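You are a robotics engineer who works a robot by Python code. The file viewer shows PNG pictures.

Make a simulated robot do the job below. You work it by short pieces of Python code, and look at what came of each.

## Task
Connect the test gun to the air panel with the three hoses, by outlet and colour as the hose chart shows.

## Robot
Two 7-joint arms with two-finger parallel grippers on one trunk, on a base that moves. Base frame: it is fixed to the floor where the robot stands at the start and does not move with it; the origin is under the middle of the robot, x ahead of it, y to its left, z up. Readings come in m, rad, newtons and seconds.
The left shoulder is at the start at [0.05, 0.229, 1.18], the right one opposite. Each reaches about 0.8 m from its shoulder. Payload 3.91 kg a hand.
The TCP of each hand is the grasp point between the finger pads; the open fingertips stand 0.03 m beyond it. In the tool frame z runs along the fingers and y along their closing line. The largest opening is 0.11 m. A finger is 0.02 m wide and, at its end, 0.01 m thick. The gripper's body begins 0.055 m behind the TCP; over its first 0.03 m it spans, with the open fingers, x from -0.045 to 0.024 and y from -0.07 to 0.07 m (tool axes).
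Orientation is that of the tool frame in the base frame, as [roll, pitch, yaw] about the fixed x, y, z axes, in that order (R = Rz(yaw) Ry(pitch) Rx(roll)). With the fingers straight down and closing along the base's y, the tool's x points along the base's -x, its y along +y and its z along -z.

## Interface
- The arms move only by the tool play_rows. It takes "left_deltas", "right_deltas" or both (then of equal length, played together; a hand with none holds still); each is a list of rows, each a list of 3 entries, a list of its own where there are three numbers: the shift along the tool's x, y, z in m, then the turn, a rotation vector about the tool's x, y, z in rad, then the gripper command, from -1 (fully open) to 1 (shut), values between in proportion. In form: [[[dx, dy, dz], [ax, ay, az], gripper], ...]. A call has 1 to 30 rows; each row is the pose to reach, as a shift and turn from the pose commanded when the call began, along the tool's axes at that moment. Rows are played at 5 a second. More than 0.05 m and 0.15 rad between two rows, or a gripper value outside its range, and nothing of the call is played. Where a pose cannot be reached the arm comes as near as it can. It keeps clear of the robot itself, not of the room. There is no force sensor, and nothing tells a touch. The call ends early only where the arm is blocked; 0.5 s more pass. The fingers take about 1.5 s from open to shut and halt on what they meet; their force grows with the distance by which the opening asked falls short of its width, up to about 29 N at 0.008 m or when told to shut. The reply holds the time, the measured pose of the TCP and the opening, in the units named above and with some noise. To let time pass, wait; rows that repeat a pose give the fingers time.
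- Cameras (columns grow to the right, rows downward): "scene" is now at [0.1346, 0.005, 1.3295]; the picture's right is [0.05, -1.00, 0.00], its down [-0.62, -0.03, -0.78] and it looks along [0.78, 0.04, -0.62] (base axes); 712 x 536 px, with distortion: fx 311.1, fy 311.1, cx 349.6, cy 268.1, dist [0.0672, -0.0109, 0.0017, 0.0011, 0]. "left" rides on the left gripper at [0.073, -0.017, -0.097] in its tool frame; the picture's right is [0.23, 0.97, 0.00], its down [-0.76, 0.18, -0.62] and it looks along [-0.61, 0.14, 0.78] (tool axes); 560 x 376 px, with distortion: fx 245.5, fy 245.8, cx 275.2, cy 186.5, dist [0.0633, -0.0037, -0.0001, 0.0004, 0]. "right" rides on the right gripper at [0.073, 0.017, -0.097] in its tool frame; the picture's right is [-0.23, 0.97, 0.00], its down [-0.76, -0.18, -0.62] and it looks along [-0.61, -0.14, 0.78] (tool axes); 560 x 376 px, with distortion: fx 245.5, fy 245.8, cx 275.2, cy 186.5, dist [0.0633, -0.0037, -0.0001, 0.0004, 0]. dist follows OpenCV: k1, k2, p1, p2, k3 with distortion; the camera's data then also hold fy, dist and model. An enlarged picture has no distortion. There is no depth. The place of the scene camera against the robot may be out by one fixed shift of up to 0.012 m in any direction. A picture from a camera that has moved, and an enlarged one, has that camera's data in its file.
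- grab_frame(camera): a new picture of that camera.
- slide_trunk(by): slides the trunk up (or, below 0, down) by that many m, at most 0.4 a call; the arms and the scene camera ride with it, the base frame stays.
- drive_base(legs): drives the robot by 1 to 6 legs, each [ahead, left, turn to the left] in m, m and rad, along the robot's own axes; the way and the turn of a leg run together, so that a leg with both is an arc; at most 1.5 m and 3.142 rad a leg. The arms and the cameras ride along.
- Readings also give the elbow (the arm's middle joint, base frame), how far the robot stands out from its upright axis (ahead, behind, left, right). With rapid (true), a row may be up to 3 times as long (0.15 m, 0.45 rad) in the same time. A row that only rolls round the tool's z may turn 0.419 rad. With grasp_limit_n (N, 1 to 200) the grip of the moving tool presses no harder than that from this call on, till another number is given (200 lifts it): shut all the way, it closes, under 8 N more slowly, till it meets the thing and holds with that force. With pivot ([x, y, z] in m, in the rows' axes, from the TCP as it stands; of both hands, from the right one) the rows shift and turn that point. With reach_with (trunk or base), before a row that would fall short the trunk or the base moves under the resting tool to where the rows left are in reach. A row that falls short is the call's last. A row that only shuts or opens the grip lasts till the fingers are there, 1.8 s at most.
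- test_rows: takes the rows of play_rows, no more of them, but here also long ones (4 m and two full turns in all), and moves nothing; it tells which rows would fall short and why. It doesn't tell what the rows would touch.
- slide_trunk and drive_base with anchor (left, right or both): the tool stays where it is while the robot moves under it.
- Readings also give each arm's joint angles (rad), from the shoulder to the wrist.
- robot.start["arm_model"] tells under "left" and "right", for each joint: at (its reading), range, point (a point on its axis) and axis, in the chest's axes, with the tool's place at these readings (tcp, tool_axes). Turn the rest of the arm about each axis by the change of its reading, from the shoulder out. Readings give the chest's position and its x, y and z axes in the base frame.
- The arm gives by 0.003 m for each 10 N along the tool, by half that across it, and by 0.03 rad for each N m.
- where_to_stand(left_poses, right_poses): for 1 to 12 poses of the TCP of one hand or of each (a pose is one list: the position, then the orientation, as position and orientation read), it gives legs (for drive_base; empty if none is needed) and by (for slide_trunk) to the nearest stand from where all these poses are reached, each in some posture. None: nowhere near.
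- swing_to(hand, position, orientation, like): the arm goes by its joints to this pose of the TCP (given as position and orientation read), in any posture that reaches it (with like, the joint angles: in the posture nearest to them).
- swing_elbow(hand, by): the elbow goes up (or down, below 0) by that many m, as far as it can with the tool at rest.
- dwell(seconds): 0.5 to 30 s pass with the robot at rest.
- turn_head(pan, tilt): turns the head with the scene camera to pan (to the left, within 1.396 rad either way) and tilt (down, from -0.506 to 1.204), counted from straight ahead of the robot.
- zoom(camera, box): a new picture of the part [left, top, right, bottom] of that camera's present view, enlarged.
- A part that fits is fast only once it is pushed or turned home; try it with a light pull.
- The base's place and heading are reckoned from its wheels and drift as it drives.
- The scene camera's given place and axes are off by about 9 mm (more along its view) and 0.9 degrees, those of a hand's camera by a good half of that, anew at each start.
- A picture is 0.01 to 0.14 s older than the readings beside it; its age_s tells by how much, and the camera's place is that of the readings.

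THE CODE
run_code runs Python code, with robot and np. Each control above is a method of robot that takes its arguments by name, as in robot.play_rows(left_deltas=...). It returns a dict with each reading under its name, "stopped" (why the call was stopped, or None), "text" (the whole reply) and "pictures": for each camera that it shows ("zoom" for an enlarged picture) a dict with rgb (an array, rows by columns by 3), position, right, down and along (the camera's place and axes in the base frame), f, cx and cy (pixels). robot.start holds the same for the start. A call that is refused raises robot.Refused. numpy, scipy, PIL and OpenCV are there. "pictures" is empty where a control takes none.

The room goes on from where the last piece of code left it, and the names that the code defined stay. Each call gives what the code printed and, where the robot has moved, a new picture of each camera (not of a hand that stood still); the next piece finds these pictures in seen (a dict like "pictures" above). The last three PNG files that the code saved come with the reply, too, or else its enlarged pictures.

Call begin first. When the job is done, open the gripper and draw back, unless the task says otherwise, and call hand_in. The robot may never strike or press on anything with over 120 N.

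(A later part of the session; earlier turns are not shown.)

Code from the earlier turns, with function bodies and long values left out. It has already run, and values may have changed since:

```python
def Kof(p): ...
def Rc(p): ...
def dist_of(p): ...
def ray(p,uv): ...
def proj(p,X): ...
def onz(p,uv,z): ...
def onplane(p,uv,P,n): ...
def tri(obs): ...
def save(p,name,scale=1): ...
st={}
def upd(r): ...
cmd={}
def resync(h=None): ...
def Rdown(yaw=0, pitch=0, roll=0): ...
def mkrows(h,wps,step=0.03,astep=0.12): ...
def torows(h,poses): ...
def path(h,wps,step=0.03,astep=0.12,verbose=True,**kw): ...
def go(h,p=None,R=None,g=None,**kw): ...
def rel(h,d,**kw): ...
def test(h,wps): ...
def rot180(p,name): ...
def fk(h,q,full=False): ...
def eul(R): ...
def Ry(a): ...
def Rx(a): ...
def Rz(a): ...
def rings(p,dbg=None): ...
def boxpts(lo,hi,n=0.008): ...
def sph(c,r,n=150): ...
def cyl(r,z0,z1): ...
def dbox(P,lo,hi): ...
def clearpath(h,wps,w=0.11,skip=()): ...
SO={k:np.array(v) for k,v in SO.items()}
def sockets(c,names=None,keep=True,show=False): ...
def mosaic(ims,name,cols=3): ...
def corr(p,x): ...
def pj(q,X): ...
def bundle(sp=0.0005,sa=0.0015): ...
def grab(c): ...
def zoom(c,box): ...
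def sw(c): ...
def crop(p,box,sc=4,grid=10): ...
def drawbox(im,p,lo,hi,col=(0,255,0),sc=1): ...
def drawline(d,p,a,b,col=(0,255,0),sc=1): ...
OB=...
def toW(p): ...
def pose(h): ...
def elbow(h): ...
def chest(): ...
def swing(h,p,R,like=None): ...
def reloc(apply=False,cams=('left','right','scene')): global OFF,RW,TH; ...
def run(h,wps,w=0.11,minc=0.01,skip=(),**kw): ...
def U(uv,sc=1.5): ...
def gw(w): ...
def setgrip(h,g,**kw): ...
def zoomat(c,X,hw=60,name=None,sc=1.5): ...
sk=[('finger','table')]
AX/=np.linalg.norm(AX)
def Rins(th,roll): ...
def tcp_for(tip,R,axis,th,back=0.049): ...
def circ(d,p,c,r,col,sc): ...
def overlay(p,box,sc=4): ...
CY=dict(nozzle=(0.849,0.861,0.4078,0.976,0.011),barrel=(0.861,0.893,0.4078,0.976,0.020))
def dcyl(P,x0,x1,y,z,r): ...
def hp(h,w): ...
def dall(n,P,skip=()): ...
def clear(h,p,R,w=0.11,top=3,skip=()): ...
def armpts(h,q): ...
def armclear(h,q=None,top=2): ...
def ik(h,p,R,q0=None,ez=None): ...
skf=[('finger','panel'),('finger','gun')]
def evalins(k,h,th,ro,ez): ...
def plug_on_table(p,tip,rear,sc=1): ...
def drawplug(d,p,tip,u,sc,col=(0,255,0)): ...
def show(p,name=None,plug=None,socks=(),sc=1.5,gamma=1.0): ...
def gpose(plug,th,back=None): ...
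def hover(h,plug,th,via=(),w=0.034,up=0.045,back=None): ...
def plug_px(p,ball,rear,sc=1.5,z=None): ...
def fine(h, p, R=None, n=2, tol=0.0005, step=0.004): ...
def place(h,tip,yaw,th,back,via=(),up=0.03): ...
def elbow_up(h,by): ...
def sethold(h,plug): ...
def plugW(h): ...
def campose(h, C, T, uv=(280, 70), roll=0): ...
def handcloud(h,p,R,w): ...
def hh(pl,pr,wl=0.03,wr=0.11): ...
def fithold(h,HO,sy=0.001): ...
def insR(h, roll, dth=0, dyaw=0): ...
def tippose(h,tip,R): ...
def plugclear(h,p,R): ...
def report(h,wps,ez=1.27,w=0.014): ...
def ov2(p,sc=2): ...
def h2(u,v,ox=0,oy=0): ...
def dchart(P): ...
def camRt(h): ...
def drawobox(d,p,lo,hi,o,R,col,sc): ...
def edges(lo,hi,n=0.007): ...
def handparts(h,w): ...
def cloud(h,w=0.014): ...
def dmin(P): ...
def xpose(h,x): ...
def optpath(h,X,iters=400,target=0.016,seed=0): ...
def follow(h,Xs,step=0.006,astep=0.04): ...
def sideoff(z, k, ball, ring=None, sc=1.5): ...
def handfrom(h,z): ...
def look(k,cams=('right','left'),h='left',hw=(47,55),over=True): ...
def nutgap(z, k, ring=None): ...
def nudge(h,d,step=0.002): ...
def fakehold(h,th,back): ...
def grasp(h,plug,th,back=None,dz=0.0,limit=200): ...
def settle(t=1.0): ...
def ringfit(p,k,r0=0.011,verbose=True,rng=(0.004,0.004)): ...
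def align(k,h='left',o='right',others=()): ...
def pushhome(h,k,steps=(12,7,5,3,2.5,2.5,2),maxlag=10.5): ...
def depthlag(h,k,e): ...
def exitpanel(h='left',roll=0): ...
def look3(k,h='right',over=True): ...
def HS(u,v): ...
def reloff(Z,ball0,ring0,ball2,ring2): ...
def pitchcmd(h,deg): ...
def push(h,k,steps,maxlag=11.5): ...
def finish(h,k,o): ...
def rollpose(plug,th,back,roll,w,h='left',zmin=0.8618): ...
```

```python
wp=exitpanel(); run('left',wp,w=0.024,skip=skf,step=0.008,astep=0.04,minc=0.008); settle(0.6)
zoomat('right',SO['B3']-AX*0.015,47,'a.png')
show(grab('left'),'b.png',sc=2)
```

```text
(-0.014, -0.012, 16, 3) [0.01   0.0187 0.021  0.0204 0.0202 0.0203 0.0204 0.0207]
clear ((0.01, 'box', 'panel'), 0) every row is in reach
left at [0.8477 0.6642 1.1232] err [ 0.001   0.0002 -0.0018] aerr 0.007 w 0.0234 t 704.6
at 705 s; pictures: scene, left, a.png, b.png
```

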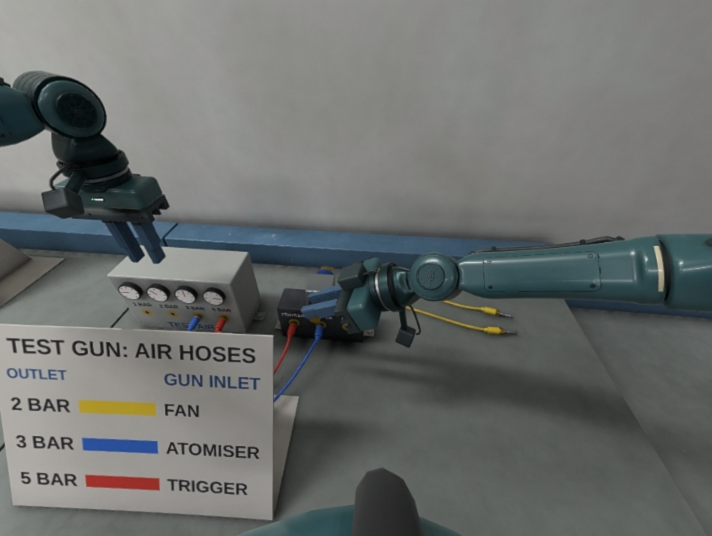

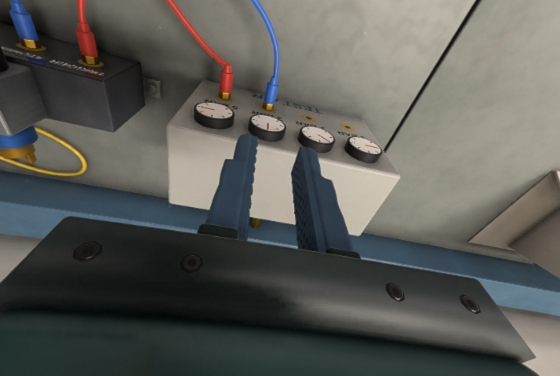

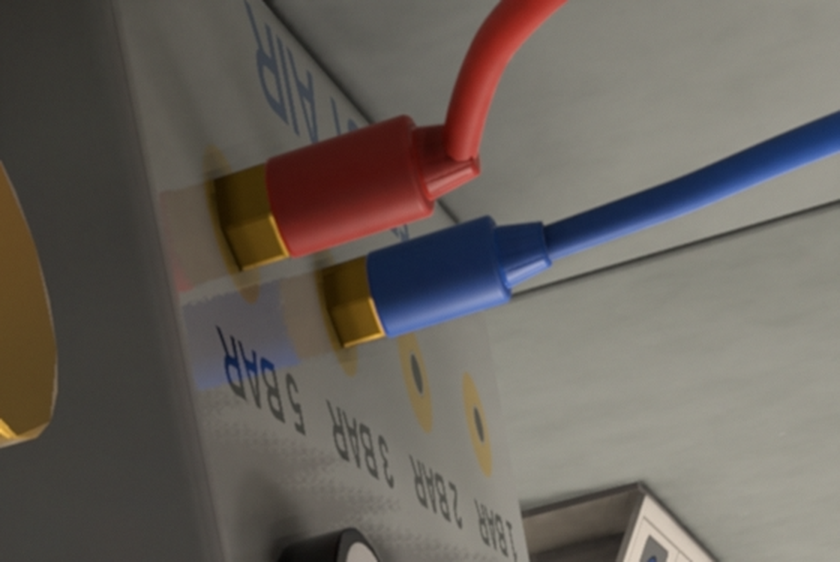

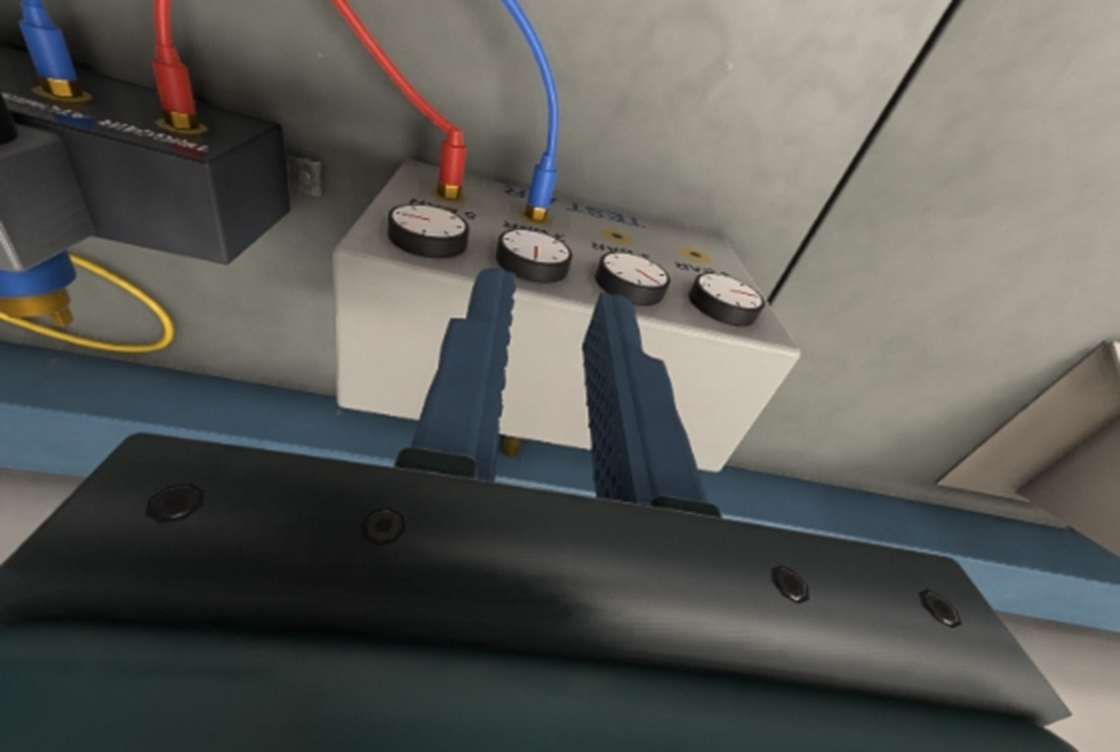

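```python
p0,R0=cmd['right']
run('right',[(np.array([0.80,0.22,1.07]),R0),(np.array([0.78,0.0,1.10]),Rdown(0,10))],w=0.02); settle(0.6)
print(st['right_joint angles'],elbow('right'))
z=zoomat('scene',np.array([0.97,0.05,0.867]),60); show(z,'a.png',sc=1.5)
```

```text
clear ((0.0296, 'finger', 'barrel'), 0) every row is in reach
right at [ 0.78   -0.0007  1.0989] err [-0.     -0.0007 -0.0011] aerr 0.008 w 0.0203 t 709.8
[2.136, 1.157, -2.15, 2.079, 1.595, -1.304, 0.866] [ 0.535  -0.2097  1.3304]
at 710 s; pictures: scene, right, a.png
```

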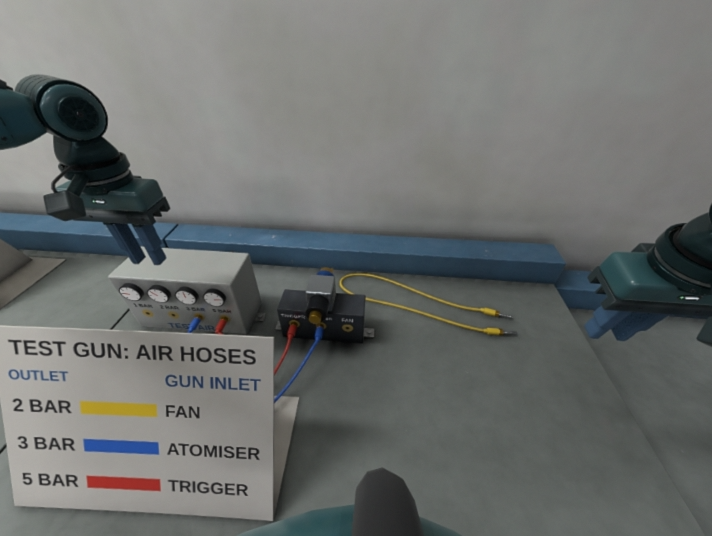

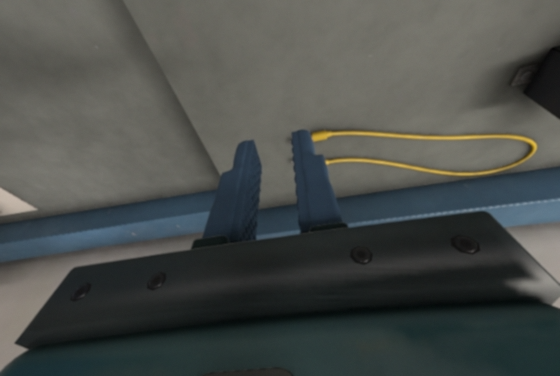

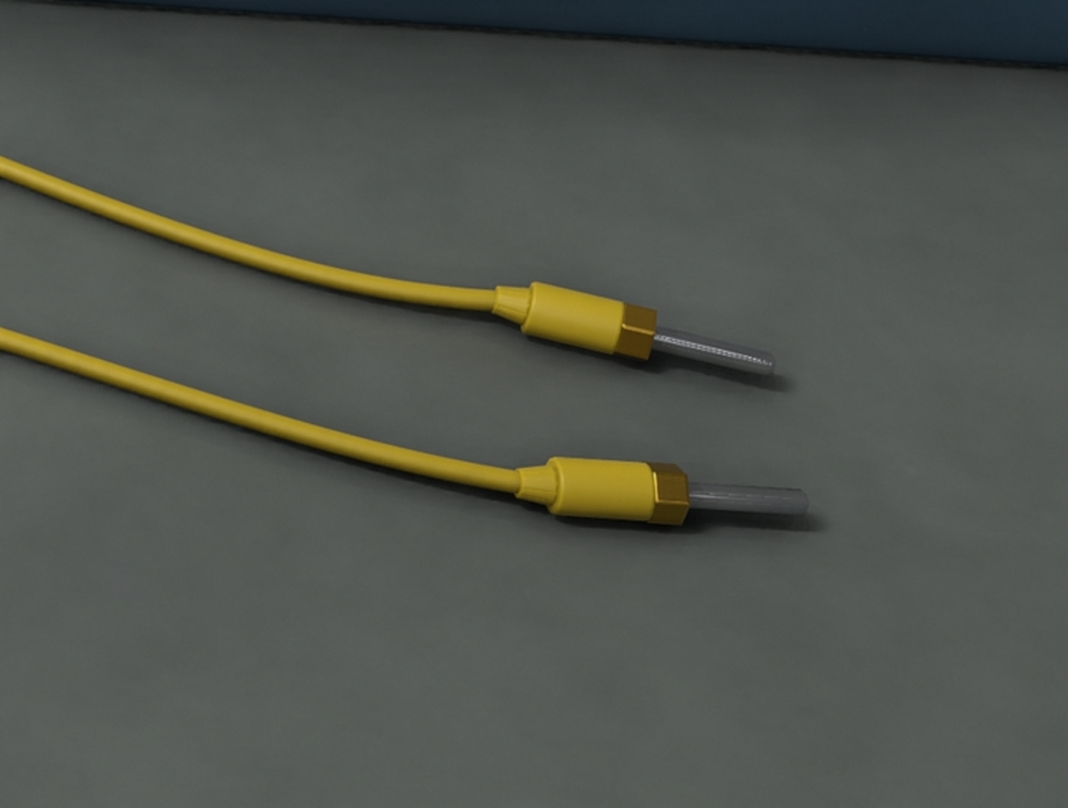

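```python
yN=plug_px(z,(797,501),(556,486)); yF=plug_px(z,(763,364),(532,308))
for nm,pl in (('near',yN),('far',yF)):
  for th in (18,10):
    p,R=gpose(pl,th,0.056)
    q,e,el=ik('right',p,R,ez=1.25)
    print(nm,th,p,clear('right',p,R,0.034,2,sk),np.round(q,2),'e%.2f'%e,el)
    poses=mkrows('right',[(p+[0,0,0.06],R),(p,R)],0.1,0.3); print(robot.test_rows(right_deltas=torows('right',poses))['text'])
print([j['range'] for j in robot.start['arm_model']['right']['joints']] if 'joints' in robot.start['arm_model']['right'] else robot.start['arm_model']['right'])
```

```text
tip [ 0.9453 -0.0068  0.8675] len 0.0573 (0.057) yaw -89.1
tip [ 0.9886 -0.0117  0.8675] len 0.0562 (0.057) yaw -104.4
near 18 [0.9443 0.0575 0.8931] [(0.077, 'body', 'table'), (0.0882, 'body', 'rail')] [ 1.58  0.17 -2.52  0.88  1.98 -1.06  2.17] e0.00 [0.7157 0.0283 1.2495]
every row is in reach
near 10 [0.9443 0.0537 0.8928] [(0.0818, 'body', 'table'), (0.0891, 'body', 'rail')] [ 1.58  0.26 -2.44  0.9   2.02 -1.01  2.08] e0.00 [0.7107 0.0013 1.2496]
every row is in reach
far 18 [1.0046 0.0506 0.8931] [(0.0252, 'body', 'rail'), (0.0517, 'cam', 'rail')] [ 1.27  0.   -1.61  0.13  1.27 -1.32  2.02] e2.16 [0.7041 0.0881 1.17  ]
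right hand would fall short: row 7, 8 (row 7: the arm is stretched; short by 0.011 m and 0.07 rad; the last pose is in reach with the trunk moved by -0.15 m; with reach_with the robot looks for a place from which the rows are in reach)
far 10 [1.0037 0.0469 0.8928] [(0.0305, 'body', 'rail'), (0.0594, 'finger', 'rail')] [ 1.28  0.05 -1.71  0.13  1.51 -1.28  1.95] e1.44 [0.7051 0.0744 1.1719]
right hand would fall short: row 7, 8 (row 7: the arm is stretched; short by 0.003 m and 0.017 rad; the last pose is in reach with the trunk moved by -0.1 m; with reach_with the robot looks for a place from which the rows are in reach)
{'at': [1.77989, 0.73077, -1.1767, 1.90415, -1.22033, 2.00992, -1.85755], 'range': [[-1.15192, 2.96706], [-0.40143, 2.56563], [-2.56563, 2.56563], [0.03491, 2.51327], [-2.86234, 2.86234], [-2.00713, 2.00713], [-3.00197, 3.00197]], 'point': [[0.05, -0.1646, 0.0], [0.05, -0.229, 0.0], [0.1177, -0.2911, 0.0144], [0.2863, -0.4222, 0.058], [0.3281, -0.3469, 0.105], [0.3803, -0.1698, 0.1918], [0.3803, -0.1698, 0.1368]], 'axis': [[0.0, -1.0, 0.0], [0.2075, 0.0, -0.9782], [0.7285, -0.6674, 0.1545], [-0.4423, -0.2859, 0.8501], [0.256, 0.8681, 0.4252], [-0.9591, 0.2829, 0.0], [0.0, 0.0001, -1.0]], 'slides': [False, False, False, False, False, False, False], 'tcp': [0.3803, -0.1698, 0.0018], 'tool_axes': [[-1.0, 0.0, 0.0], [0.0, 1.0, 0.0001], [0.0, 0.0001, -1.0]]}
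at 710 s; pictures: scene
```

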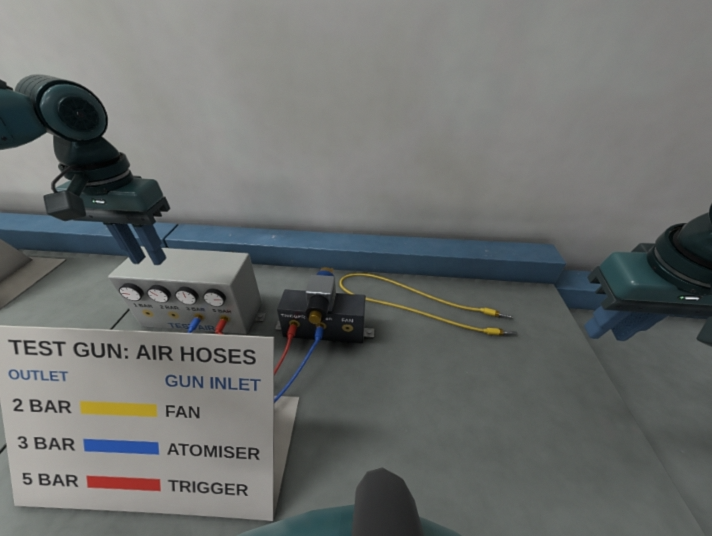

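```python
z=hover('right',yN,18,via=[(np.array([0.88,0.03,1.02]),Rdown(-60,14))],w=0.03,back=0.056)
```

```text
right width 0.0304
clear ((0.0455, 'finger', 'table'), 26) every row is in reach
right at [0.9445 0.0589 0.9389] err [0.0003 0.0014 0.0008] aerr 0.004 w 0.0304 t 714.7
arm [(0.1699, 'wj', 'wall'), (0.1996, 'fore', 'wall')] q [1.553, 0.349, -2.096, 1.009, 1.588, -1.299, 2.246] elbow [ 0.7066 -0.0193  1.2466]
at 715 s; pictures: scene, right, a.png
```

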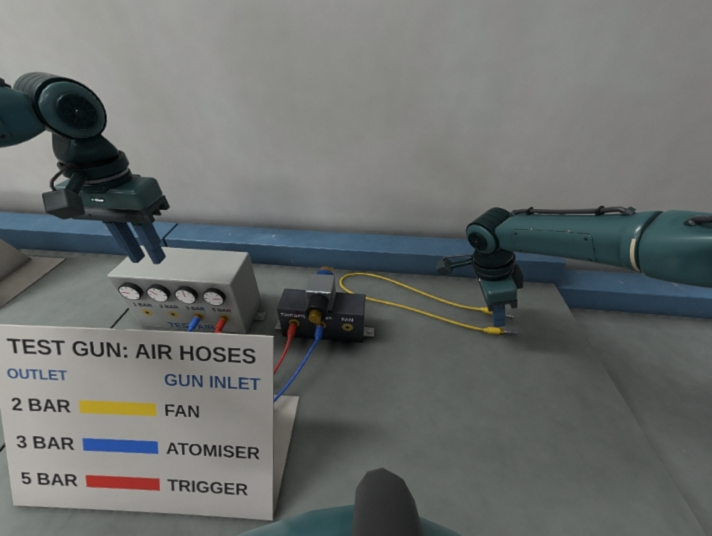

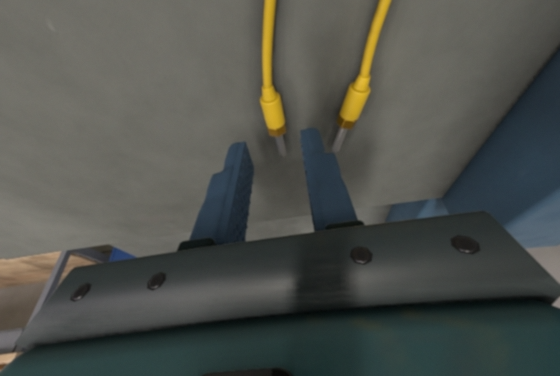

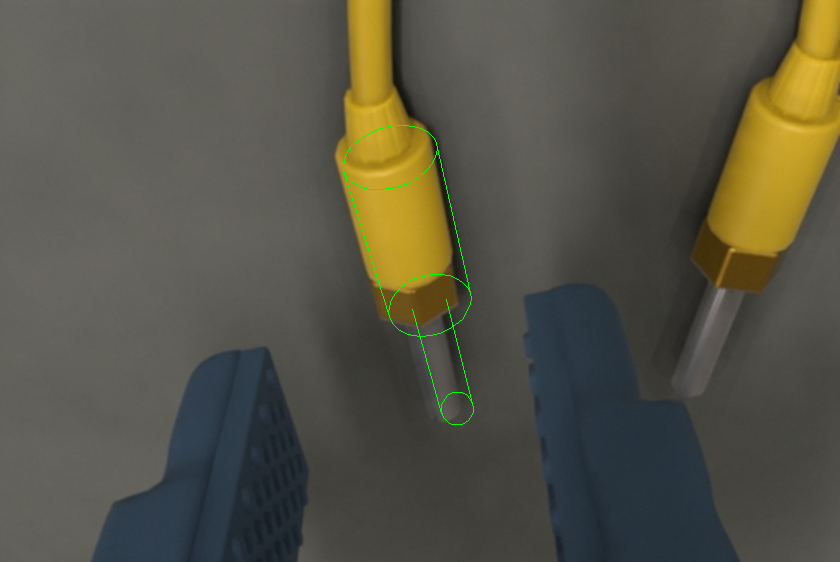

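```python
yN=plug_px(z,(443,406),(381,147)); show(z,'b.png',yN)
z=grasp('right',yN,18,0.056,dz=-0.0005)
```

```text
tip [ 0.9428 -0.0052  0.8675] len 0.0576 (0.057) yaw -90.7
right at [0.9422 0.0586 0.8913] err [-0.0014 -0.0006 -0.0013] aerr 0.004 w 0.0304 t 717.8
tcp [0.9422 0.0588 0.8915] want [0.9435 0.0591 0.8926] [(0.1703, 'wj', 'wall')]
right width 0.0126
(array([-0.0534,  0.    ,  0.0438]), array([-0.9511,  0.    ,  0.309 ]))
at 720 s; pictures: scene, right, b.png, a.png
```

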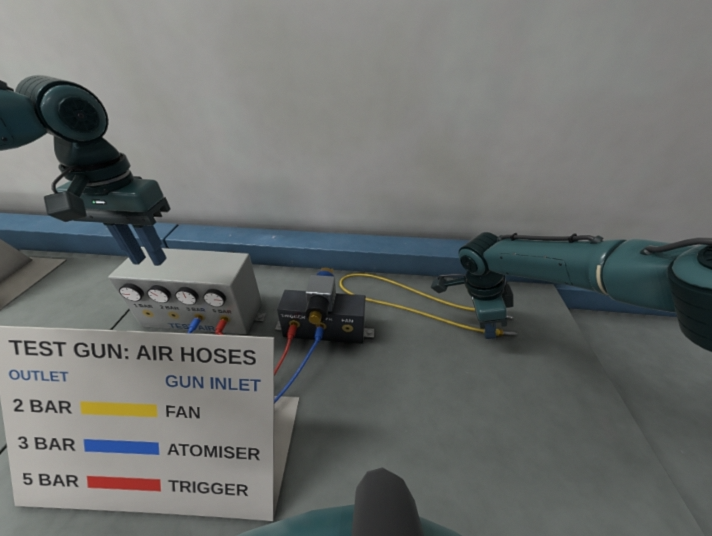

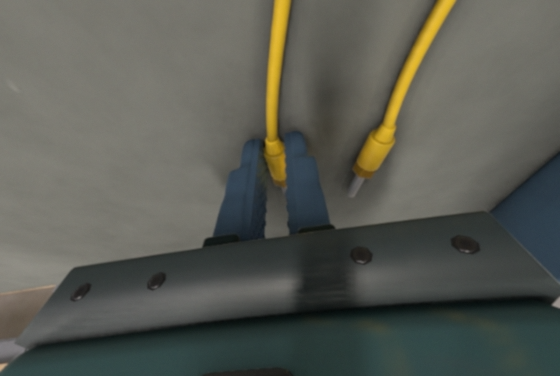

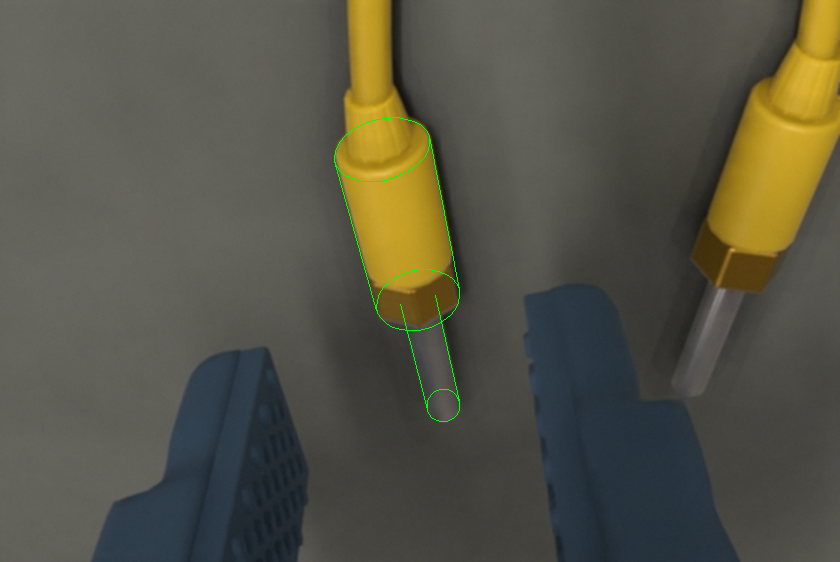

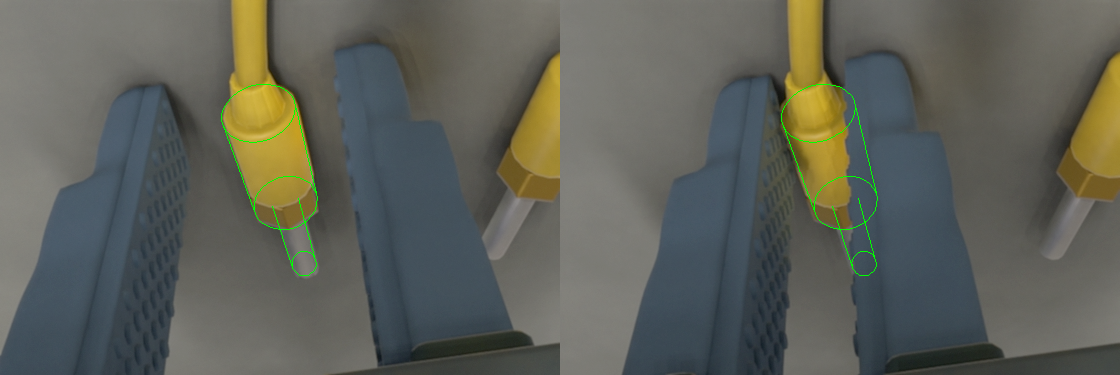

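```python
h='right'
def mv(h,Xs,**kw):
    run(h,[xpose(h,np.array(x,float)) for x in Xs],w=0.014,skip=sk,step=kw.get('step',0.012),astep=kw.get('astep',0.06)); settle(0.7); print(armclear(h,None,1),st[h+'_joint angles'])
    return grab('scene')
s1=mv(h,[[0.943,-0.005,0.90,0,0,-90],[0.88,-0.05,0.93,0,0,-90]])
s2=mv(h,[[0.78,-0.07,0.95,0,0,-80]])
mosaic([show(s1,sc=1.3),show(s2,sc=1.3)],'a.png',2)
```

```text
clear ((0.0873, 'body', 'table'), 0) every row is in reach
right at [0.8802 0.0136 0.954 ] err [-0.0003 -0.0007 -0.0011] aerr 0.003 w 0.0126 t 722.0
[(0.2329, 'wj', 'wall')] [1.663, 0.602, -2.152, 1.424, 1.506, -1.285, 2.419]
clear ((0.141, 'body', 'table'), 0) every row is in reach
right at [ 0.7685 -0.0077  0.973 ] err [-0.0008 -0.0011 -0.0021] aerr 0.007 w 0.0126 t 725.2
[(0.2572, 'wj', 'table')] [1.717, 0.948, -2.124, 1.983, 1.271, -1.382, 2.496]
at 726 s; pictures: scene, right, a.png
```

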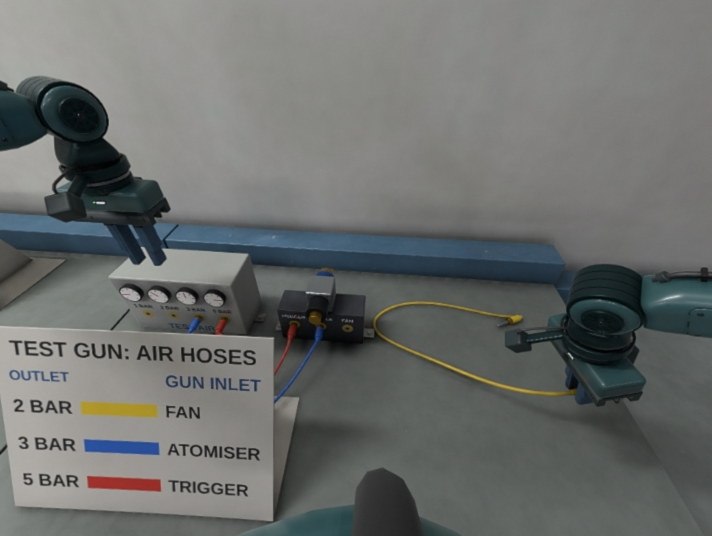

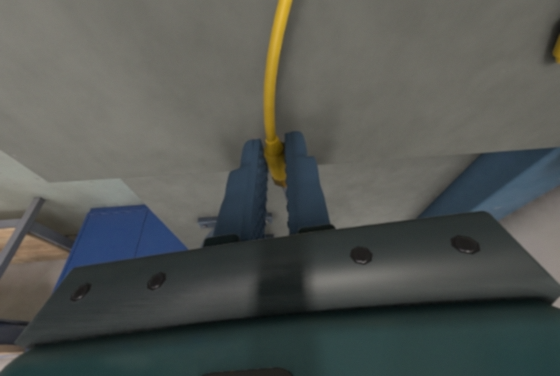

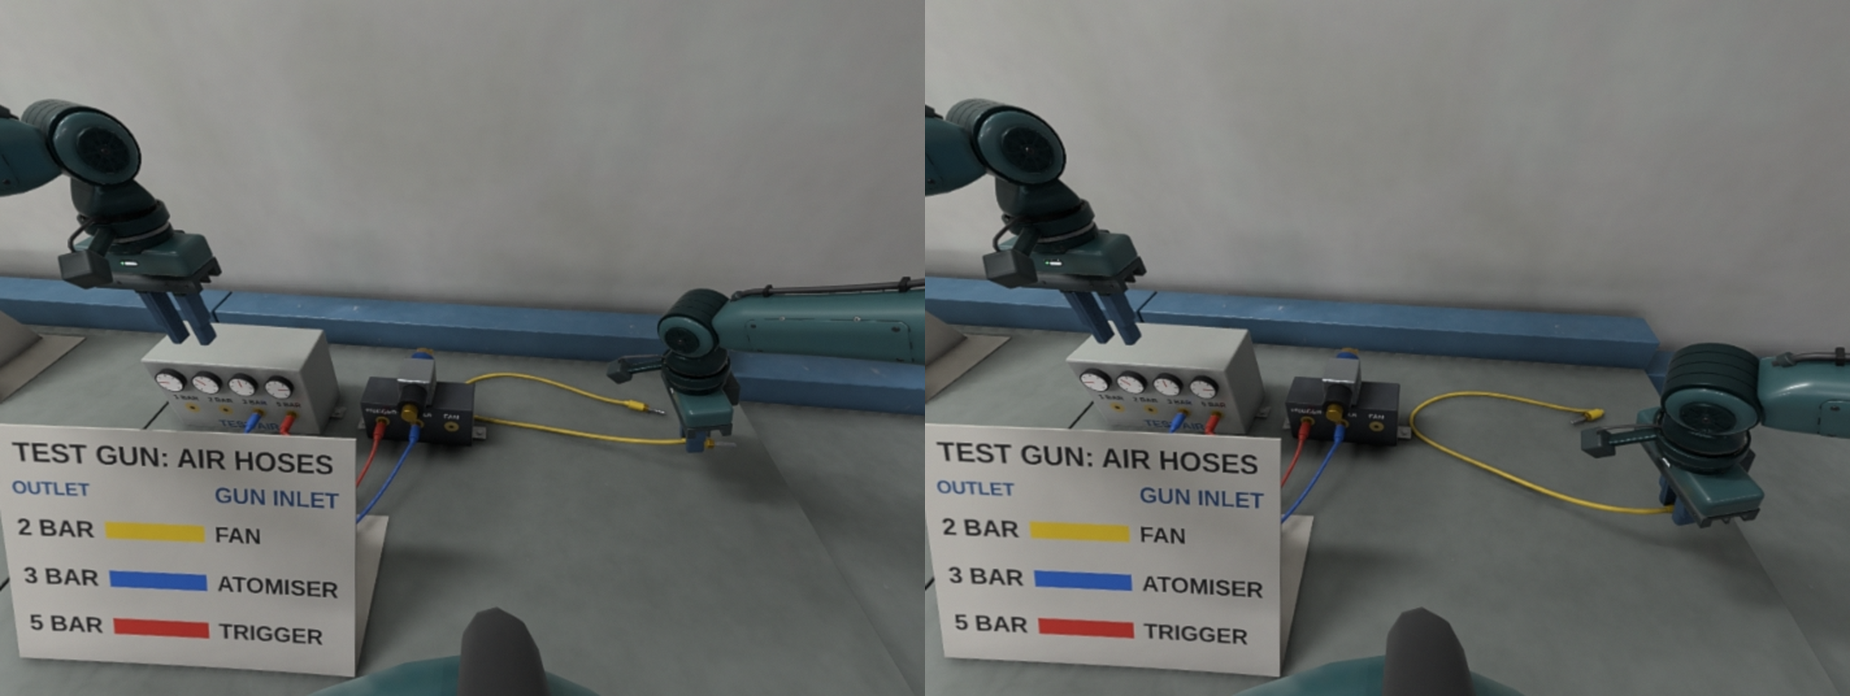

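```python
s1=mv(h,[[0.74,-0.06,1.05,0,-10,-55]])
s2=mv(h,[[0.72,-0.03,1.17,0,-15,-25]])
mosaic([show(s1,sc=1.3),show(s2,sc=1.3)],'a.png',2)
```

```text
clear ((0.1695, 'body', 'table'), 0) every row is in reach
right at [ 0.7064 -0.0126  1.0851] err [-0.0002 -0.0012 -0.0008] aerr 0.003 w 0.0126 t 728.4
[(0.3709, 'elb', 'table')] [1.967, 1.297, -1.972, 2.288, 1.508, -1.541, 1.936]
clear ((0.2874, 'body', 'table'), 0) every row is in reach
right at [ 0.6687 -0.0071  1.2097] err [-0.001  -0.001  -0.0012] aerr 0.003 w 0.0126 t 731.8
[(0.388, 'elb', 'table')] [2.178, 1.347, -1.696, 2.271, 1.929, -1.829, 1.393]
at 733 s; pictures: scene, right, a.png
```

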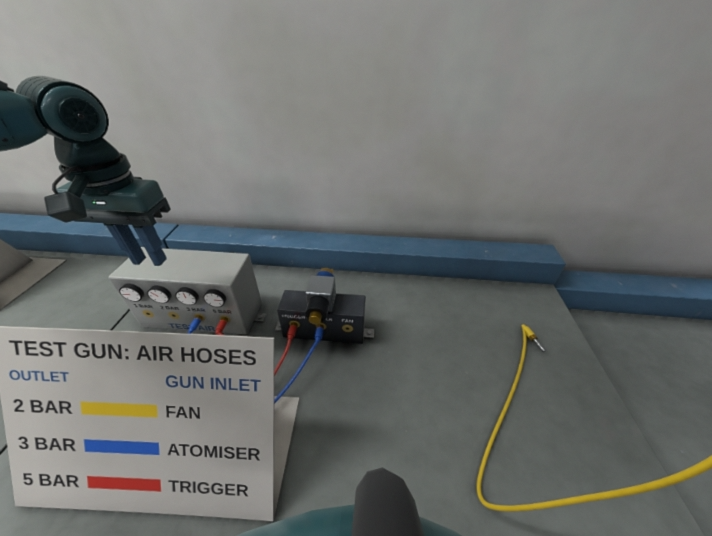

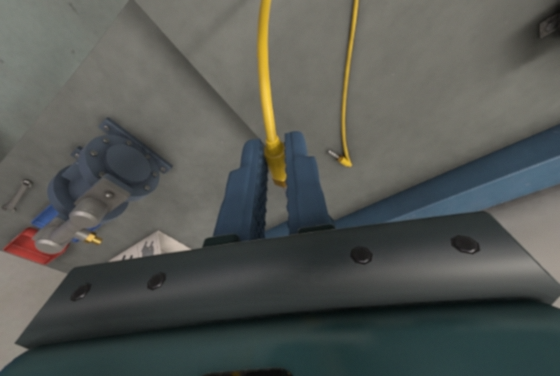

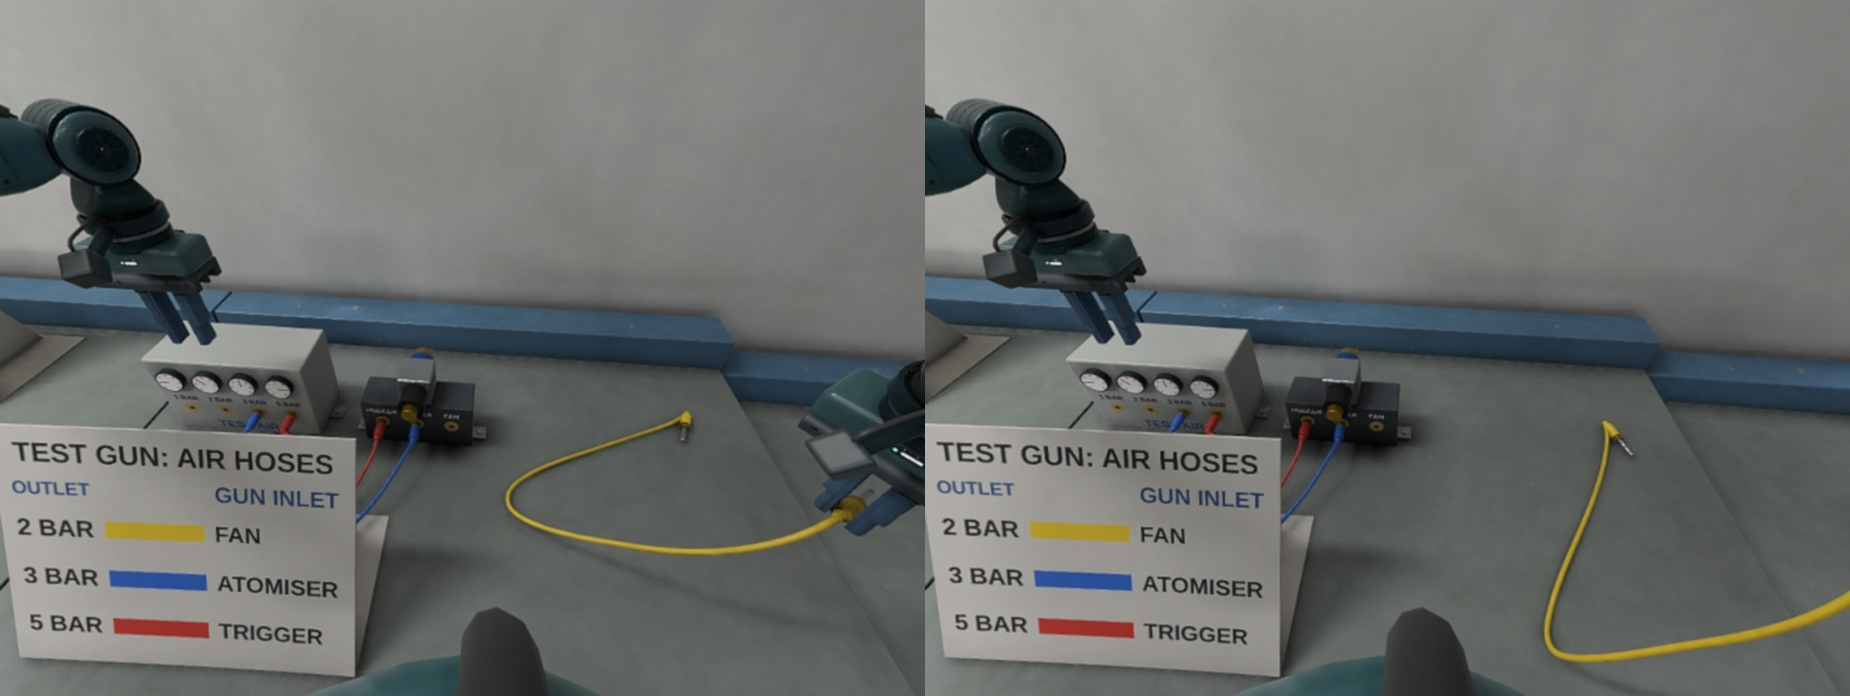

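```python
s1=mv(h,[[0.78,0.13,1.15,0,-12,-5]])
s2=mv(h,[[0.83,0.26,1.06,10,-6,0]])
mosaic([show(s1,sc=1.3),show(s2,sc=1.3)],'a.png',2)
```

```text
clear ((0.2618, 'body', 'chart'), 12) every row is in reach
right at [0.7233 0.1364 1.1877] err [ 0.0008  0.0009 -0.0002] aerr 0.004 w 0.0126 t 736.3
[(0.3651, 'wj', 'chart')] [2.1, 0.827, -1.756, 2.162, 1.88, -1.534, 1.393]
clear ((0.123, 'body', 'chart'), 13) every row is in reach
right at [0.7689 0.2555 1.0922] err [ 0.0004 -0.0006  0.0009] aerr 0.007 w 0.0126 t 740.1
[(0.2348, 'wj', 'chart')] [1.866, 0.513, -1.847, 2.039, 1.534, -1.161, 1.578]
at 741 s; pictures: scene, right, a.png
```

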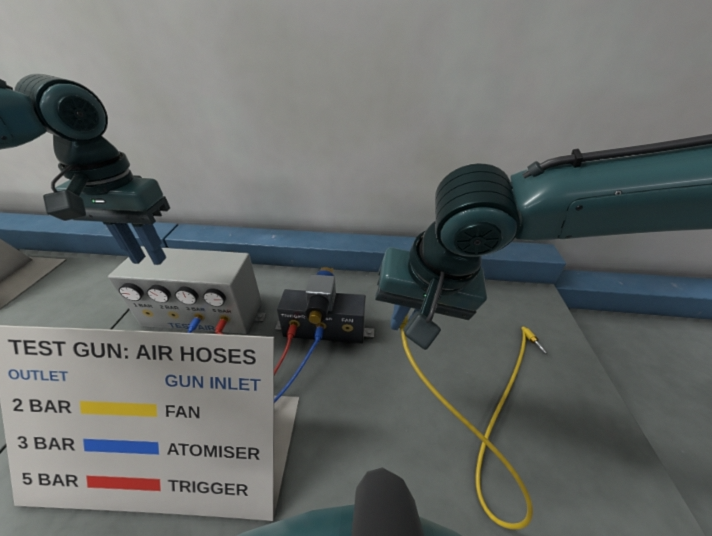

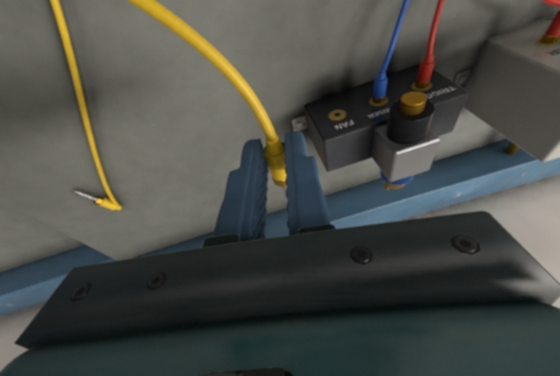

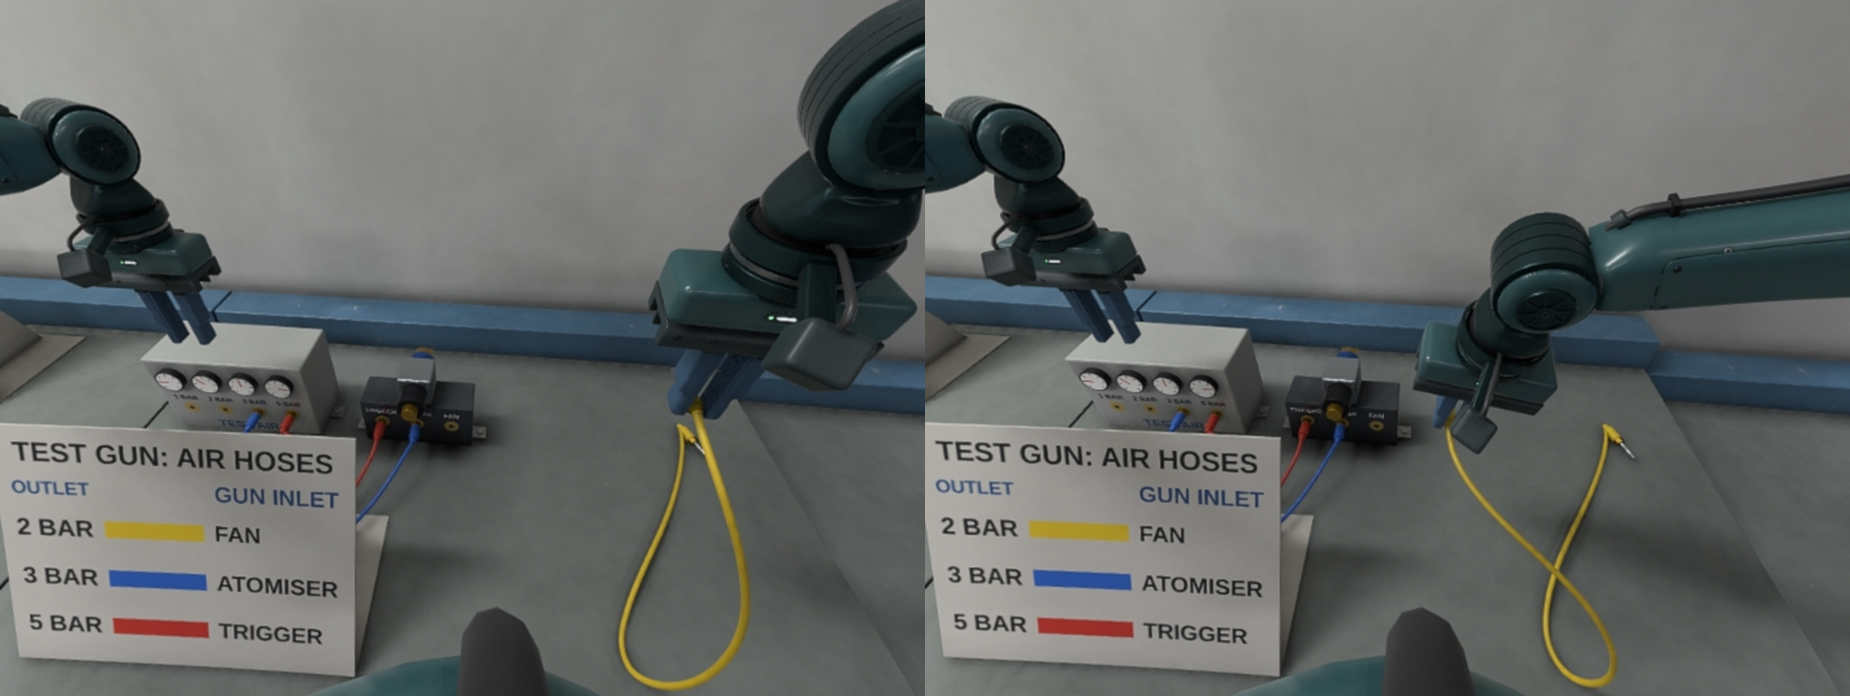

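```python
Cs=s2['position']; print(Cs)
def los(h,p,R,C,T,w=0.014):
    P=np.vstack(list(hp(h,w).values()))@R.T+p; d=(C-T); L=np.linalg.norm(d); d=d/L
    t=np.clip((P-T)@d,0.012,L); return np.linalg.norm(P-T-t[:,None]*d,axis=1).min()
for roll in (30,40,50,60,70):
    for dep in (-0.004,0.033):
        p,R=xpose(h,np.r_[SO['FAN']+AX*dep,roll,0,0]); q,e,el=ik(h,p,R,ez=1.2)
        print(roll,dep,clear(h,p,R,0.014,2,skf),armclear(h,q,1),np.round(q,2),'e%.1f'%e,'los %.3f'%los(h,p,R,Cs,SO['FAN']))
```

```text
[0.4851 0.307  1.4144]
30 -0.004 [(0.035, 'finger', 'table'), (0.0475, 'finger', 'barrel')] [(0.1438, 'wj', 'chart')] [ 1.38  0.36 -1.9   1.71  0.93 -0.69  1.76] e0.0 los 0.009
30 0.033 [(0.0345, 'body', 'barrel'), (0.0347, 'finger', 'head')] [(0.1461, 'wj', 'chart')] [ 1.38  0.33 -1.88  1.57  1.08 -0.64  1.58] e0.0 los 0.002
40 -0.004 [(0.0332, 'finger', 'table'), (0.0503, 'finger', 'barrel')] [(0.1628, 'wj', 'gun')] [ 1.38  0.42 -1.97  1.73  0.81 -0.45  1.89] e0.0 los 0.003
40 0.033 [(0.0332, 'finger', 'table'), (0.0372, 'finger', 'head')] [(0.1465, 'wj', 'gun')] [ 1.38  0.39 -1.95  1.58  1.06 -0.4   1.63] e0.0 los 0.002
50 -0.004 [(0.0319, 'finger', 'table'), (0.0405, 'body', 'table')] [(0.1344, 'wj', 'table')] [ 1.38  0.46 -2.06  1.71  0.42 -0.21  2.3 ] e0.0 los 0.005
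50 0.033 [(0.0319, 'finger', 'table'), (0.0371, 'finger', 'head')] [(0.1393, 'wj', 'table')] [ 1.38  0.42 -2.04  1.56  0.92 -0.14  1.81] e0.0 los 0.003
60 -0.004 [(0.0235, 'body', 'table'), (0.0311, 'finger', 'table')] [(0.1022, 'wj', 'table')] [ 1.23  0.52 -1.95  1.66 -0.39 -0.07  3.  ] e0.0 los 0.023
60 0.033 [(0.0235, 'body', 'table'), (0.0311, 'finger', 'table')] [(0.1203, 'wj', 'table')] [ 1.39  0.41 -2.16  1.51  1.43  0.16  1.37] e0.0 los 0.001
70 -0.004 [(0.0073, 'body', 'table'), (0.0309, 'finger', 'table')] [(0.0829, 'wj', 'table')] [ 1.4   0.39 -2.32  1.58  1.58  0.48  1.28] e0.0 los 0.026
70 0.033 [(0.0073, 'body', 'table'), (0.0309, 'finger', 'table')] [(0.0863, 'wj', 'table')] [ 1.4   0.35 -2.32  1.43  1.39  0.48  1.53] e0.0 los 0.001
at 741 s; pictures: none, as the robot has not moved
```

```python
print(CY)
pR,RR=xpose('right',np.r_[SO['FAN']-AX*0.004,35,0,0]); pR2,RR2=xpose('right',np.r_[SO['FAN']+AX*0.033,35,0,0])
res=[]
for cx in (0.76,0.78,0.80,0.82,0.84):
 for cy in (0.46,0.50,0.54,0.58,0.62):
  for cz in (1.0,1.03,1.06,1.09,1.12,1.15,1.18):
    C=np.array([cx,cy,cz]); T=SO['FAN']-AX*0.002
    L=T+(C-T)*np.linspace(0.05,1,60)[:,None]
    lo=min(min(dcyl(L,*c).min() for c in CY.values()),dbox(L,*OB['head']).min(),dcyl(L,*c0).min() if False else 1)
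    lo=min(lo,np.linalg.norm((L-SO['ATO'])[:,1:],axis=1).min()-0.007, los('right',pR,RR,C,T))
    if lo<0.012: continue
    for rl in (-30,-15,0,15):
        p,R=campose('left',C,SO['FAN']-AX*0.02,uv=(270,70),roll=rl); c=clear('left',p,R,0.024,1)[0]
        if c[0]>0.02:
            A=np.vstack(list(hp('left',0.024).values()))@R.T+p
            B=np.vstack([np.vstack(list(hp('right',0.014).values()))@r_.T+p_ for p_,r_ in ((pR,RR),(pR2,RR2))])
            from scipy.spatial import cKDTree
            dd=cKDTree(B).query(A)[0].min()
            if dd>0.03: res.append((C,rl,round(lo,3),c,round(dd,3),p,R))
print(len(res))
for r in res[::max(1,len(res)//40)]:
    q,e,el=ik('left',r[5],r[6],ez=1.3); print(r[:5],armclear('left',q,1),'e%.1f'%e,np.round(q,1))
```

```text
{'nozzle': (0.849, 0.861, 0.4078, 0.976, 0.011), 'barrel': (0.861, 0.893, 0.4078, 0.976, 0.02), 'gB1': (0.8785, 0.889, np.float64(0.774893472918736), 0.978, 0.0205), 'gB2': (0.8785, 0.889, np.float64(0.7200784832982092), 0.978, 0.0205), 'gB3': (0.8785, 0.889, np.float64(0.6651254007750855), 0.978, 0.0205), 'gB5': (0.8785, 0.889, np.float64(0.61019598412104), 0.978, 0.0205)}
14
(array([0.76, 0.58, 1.03]), -15, np.float64(0.017), (0.0205, 'body', 'chart'), np.float64(0.076)) [(0.0391, 'wj', 'chart')] e0.0 [ 1.9  1.  -2.4  1.8  2.8 -0.4 -1.2]
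(array([0.76, 0.62, 1.06]), -30, np.float64(0.013), (0.0273, 'cam', 'chart'), np.float64(0.123)) [(0.0663, 'wj', 'chart')] e0.0 [ 1.9  1.1 -2.3  1.7  2.8 -0.7 -1. ]
(array([0.76, 0.62, 1.06]), -15, np.float64(0.013), (0.0241, 'body', 'chart'), np.float64(0.116)) [(0.062, 'wj', 'chart')] e0.0 [ 1.9  1.1 -2.3  1.8  2.6 -0.6 -1.1]
(array([0.78, 0.58, 1.  ]), 0, np.float64(0.013), (0.0205, 'body', 'panel'), np.float64(0.066)) [(0.0299, 'fore', 'chart')] e0.0 [ 1.7  1.  -2.2  1.8  2.9 -0.4 -1.6]
(array([0.78, 0.58, 1.03]), 0, np.float64(0.015), (0.025, 'body', 'chart'), np.float64(0.066)) [(0.0492, 'wj', 'chart')] e0.0 [ 1.8  1.  -2.3  1.8  2.7 -0.4 -1.3]
(array([0.78, 0.62, 1.03]), 0, np.float64(0.016), (0.0223, 'body', 'chart'), np.float64(0.104)) [(0.0439, 'wj', 'chart')] e0.0 [ 1.9  1.1 -2.4  1.8  2.9 -0.5 -1.6]
(array([0.8 , 0.58, 1.03]), 0, np.float64(0.013), (0.0267, 'finger', 'head'), np.float64(0.065)) [(0.0689, 'wj', 'chart')] e0.0 [ 1.8  0.9 -2.3  1.7  2.7 -0.5 -1.4]
(array([0.8 , 0.58, 1.03]), 15, np.float64(0.013), (0.0219, 'body', 'chart'), np.float64(0.061)) [(0.0517, 'wj', 'chart')] e0.0 [ 1.8  1.  -2.3  1.8  2.6 -0.4 -1.5]
(array([0.8 , 0.62, 1.03]), 0, np.float64(0.016), (0.0321, 'body', 'panel'), np.float64(0.102)) [(0.065, 'wj', 'chart')] e0.0 [ 1.8  1.  -2.3  1.7  2.9 -0.6 -1.6]
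(array([0.82, 0.58, 1.03]), 15, np.float64(0.013), (0.0237, 'finger', 'barrel'), np.float64(0.061)) [(0.0696, 'wj', 'chart')] e0.0 [ 1.8  0.9 -2.3  1.8  2.7 -0.5 -1.7]
(array([0.82, 0.62, 1.03]), 0, np.float64(0.016), (0.0319, 'body', 'panel'), np.float64(0.102)) [(0.0763, 'fore', 'chart')] e0.0 [ 1.8  1.  -2.3  1.6  2.9 -0.7 -1.7]
(array([0.82, 0.62, 1.03]), 15, np.float64(0.016), (0.0356, 'body', 'chart'), np.float64(0.099)) [(0.0643, 'wj', 'chart')] e0.0 [ 1.8  1.  -2.3  1.7  2.9 -0.6 -1.9]
(array([0.84, 0.62, 1.03]), 0, np.float64(0.016), (0.033, 'body', 'panel'), np.float64(0.103)) [(0.0841, 'fore', 'chart')] e0.0 [ 1.7  0.9 -2.2  1.5  2.9 -0.8 -1.7]
(array([0.84, 0.62, 1.03]), 15, np.float64(0.016), (0.0335, 'cam', 'gB5'), np.float64(0.1)) [(0.0776, 'fore', 'chart')] e0.0 [ 1.8  1.  -2.3  1.6  2.9 -0.7 -1.9]
at 741 s; pictures: none, as the robot has not moved
```

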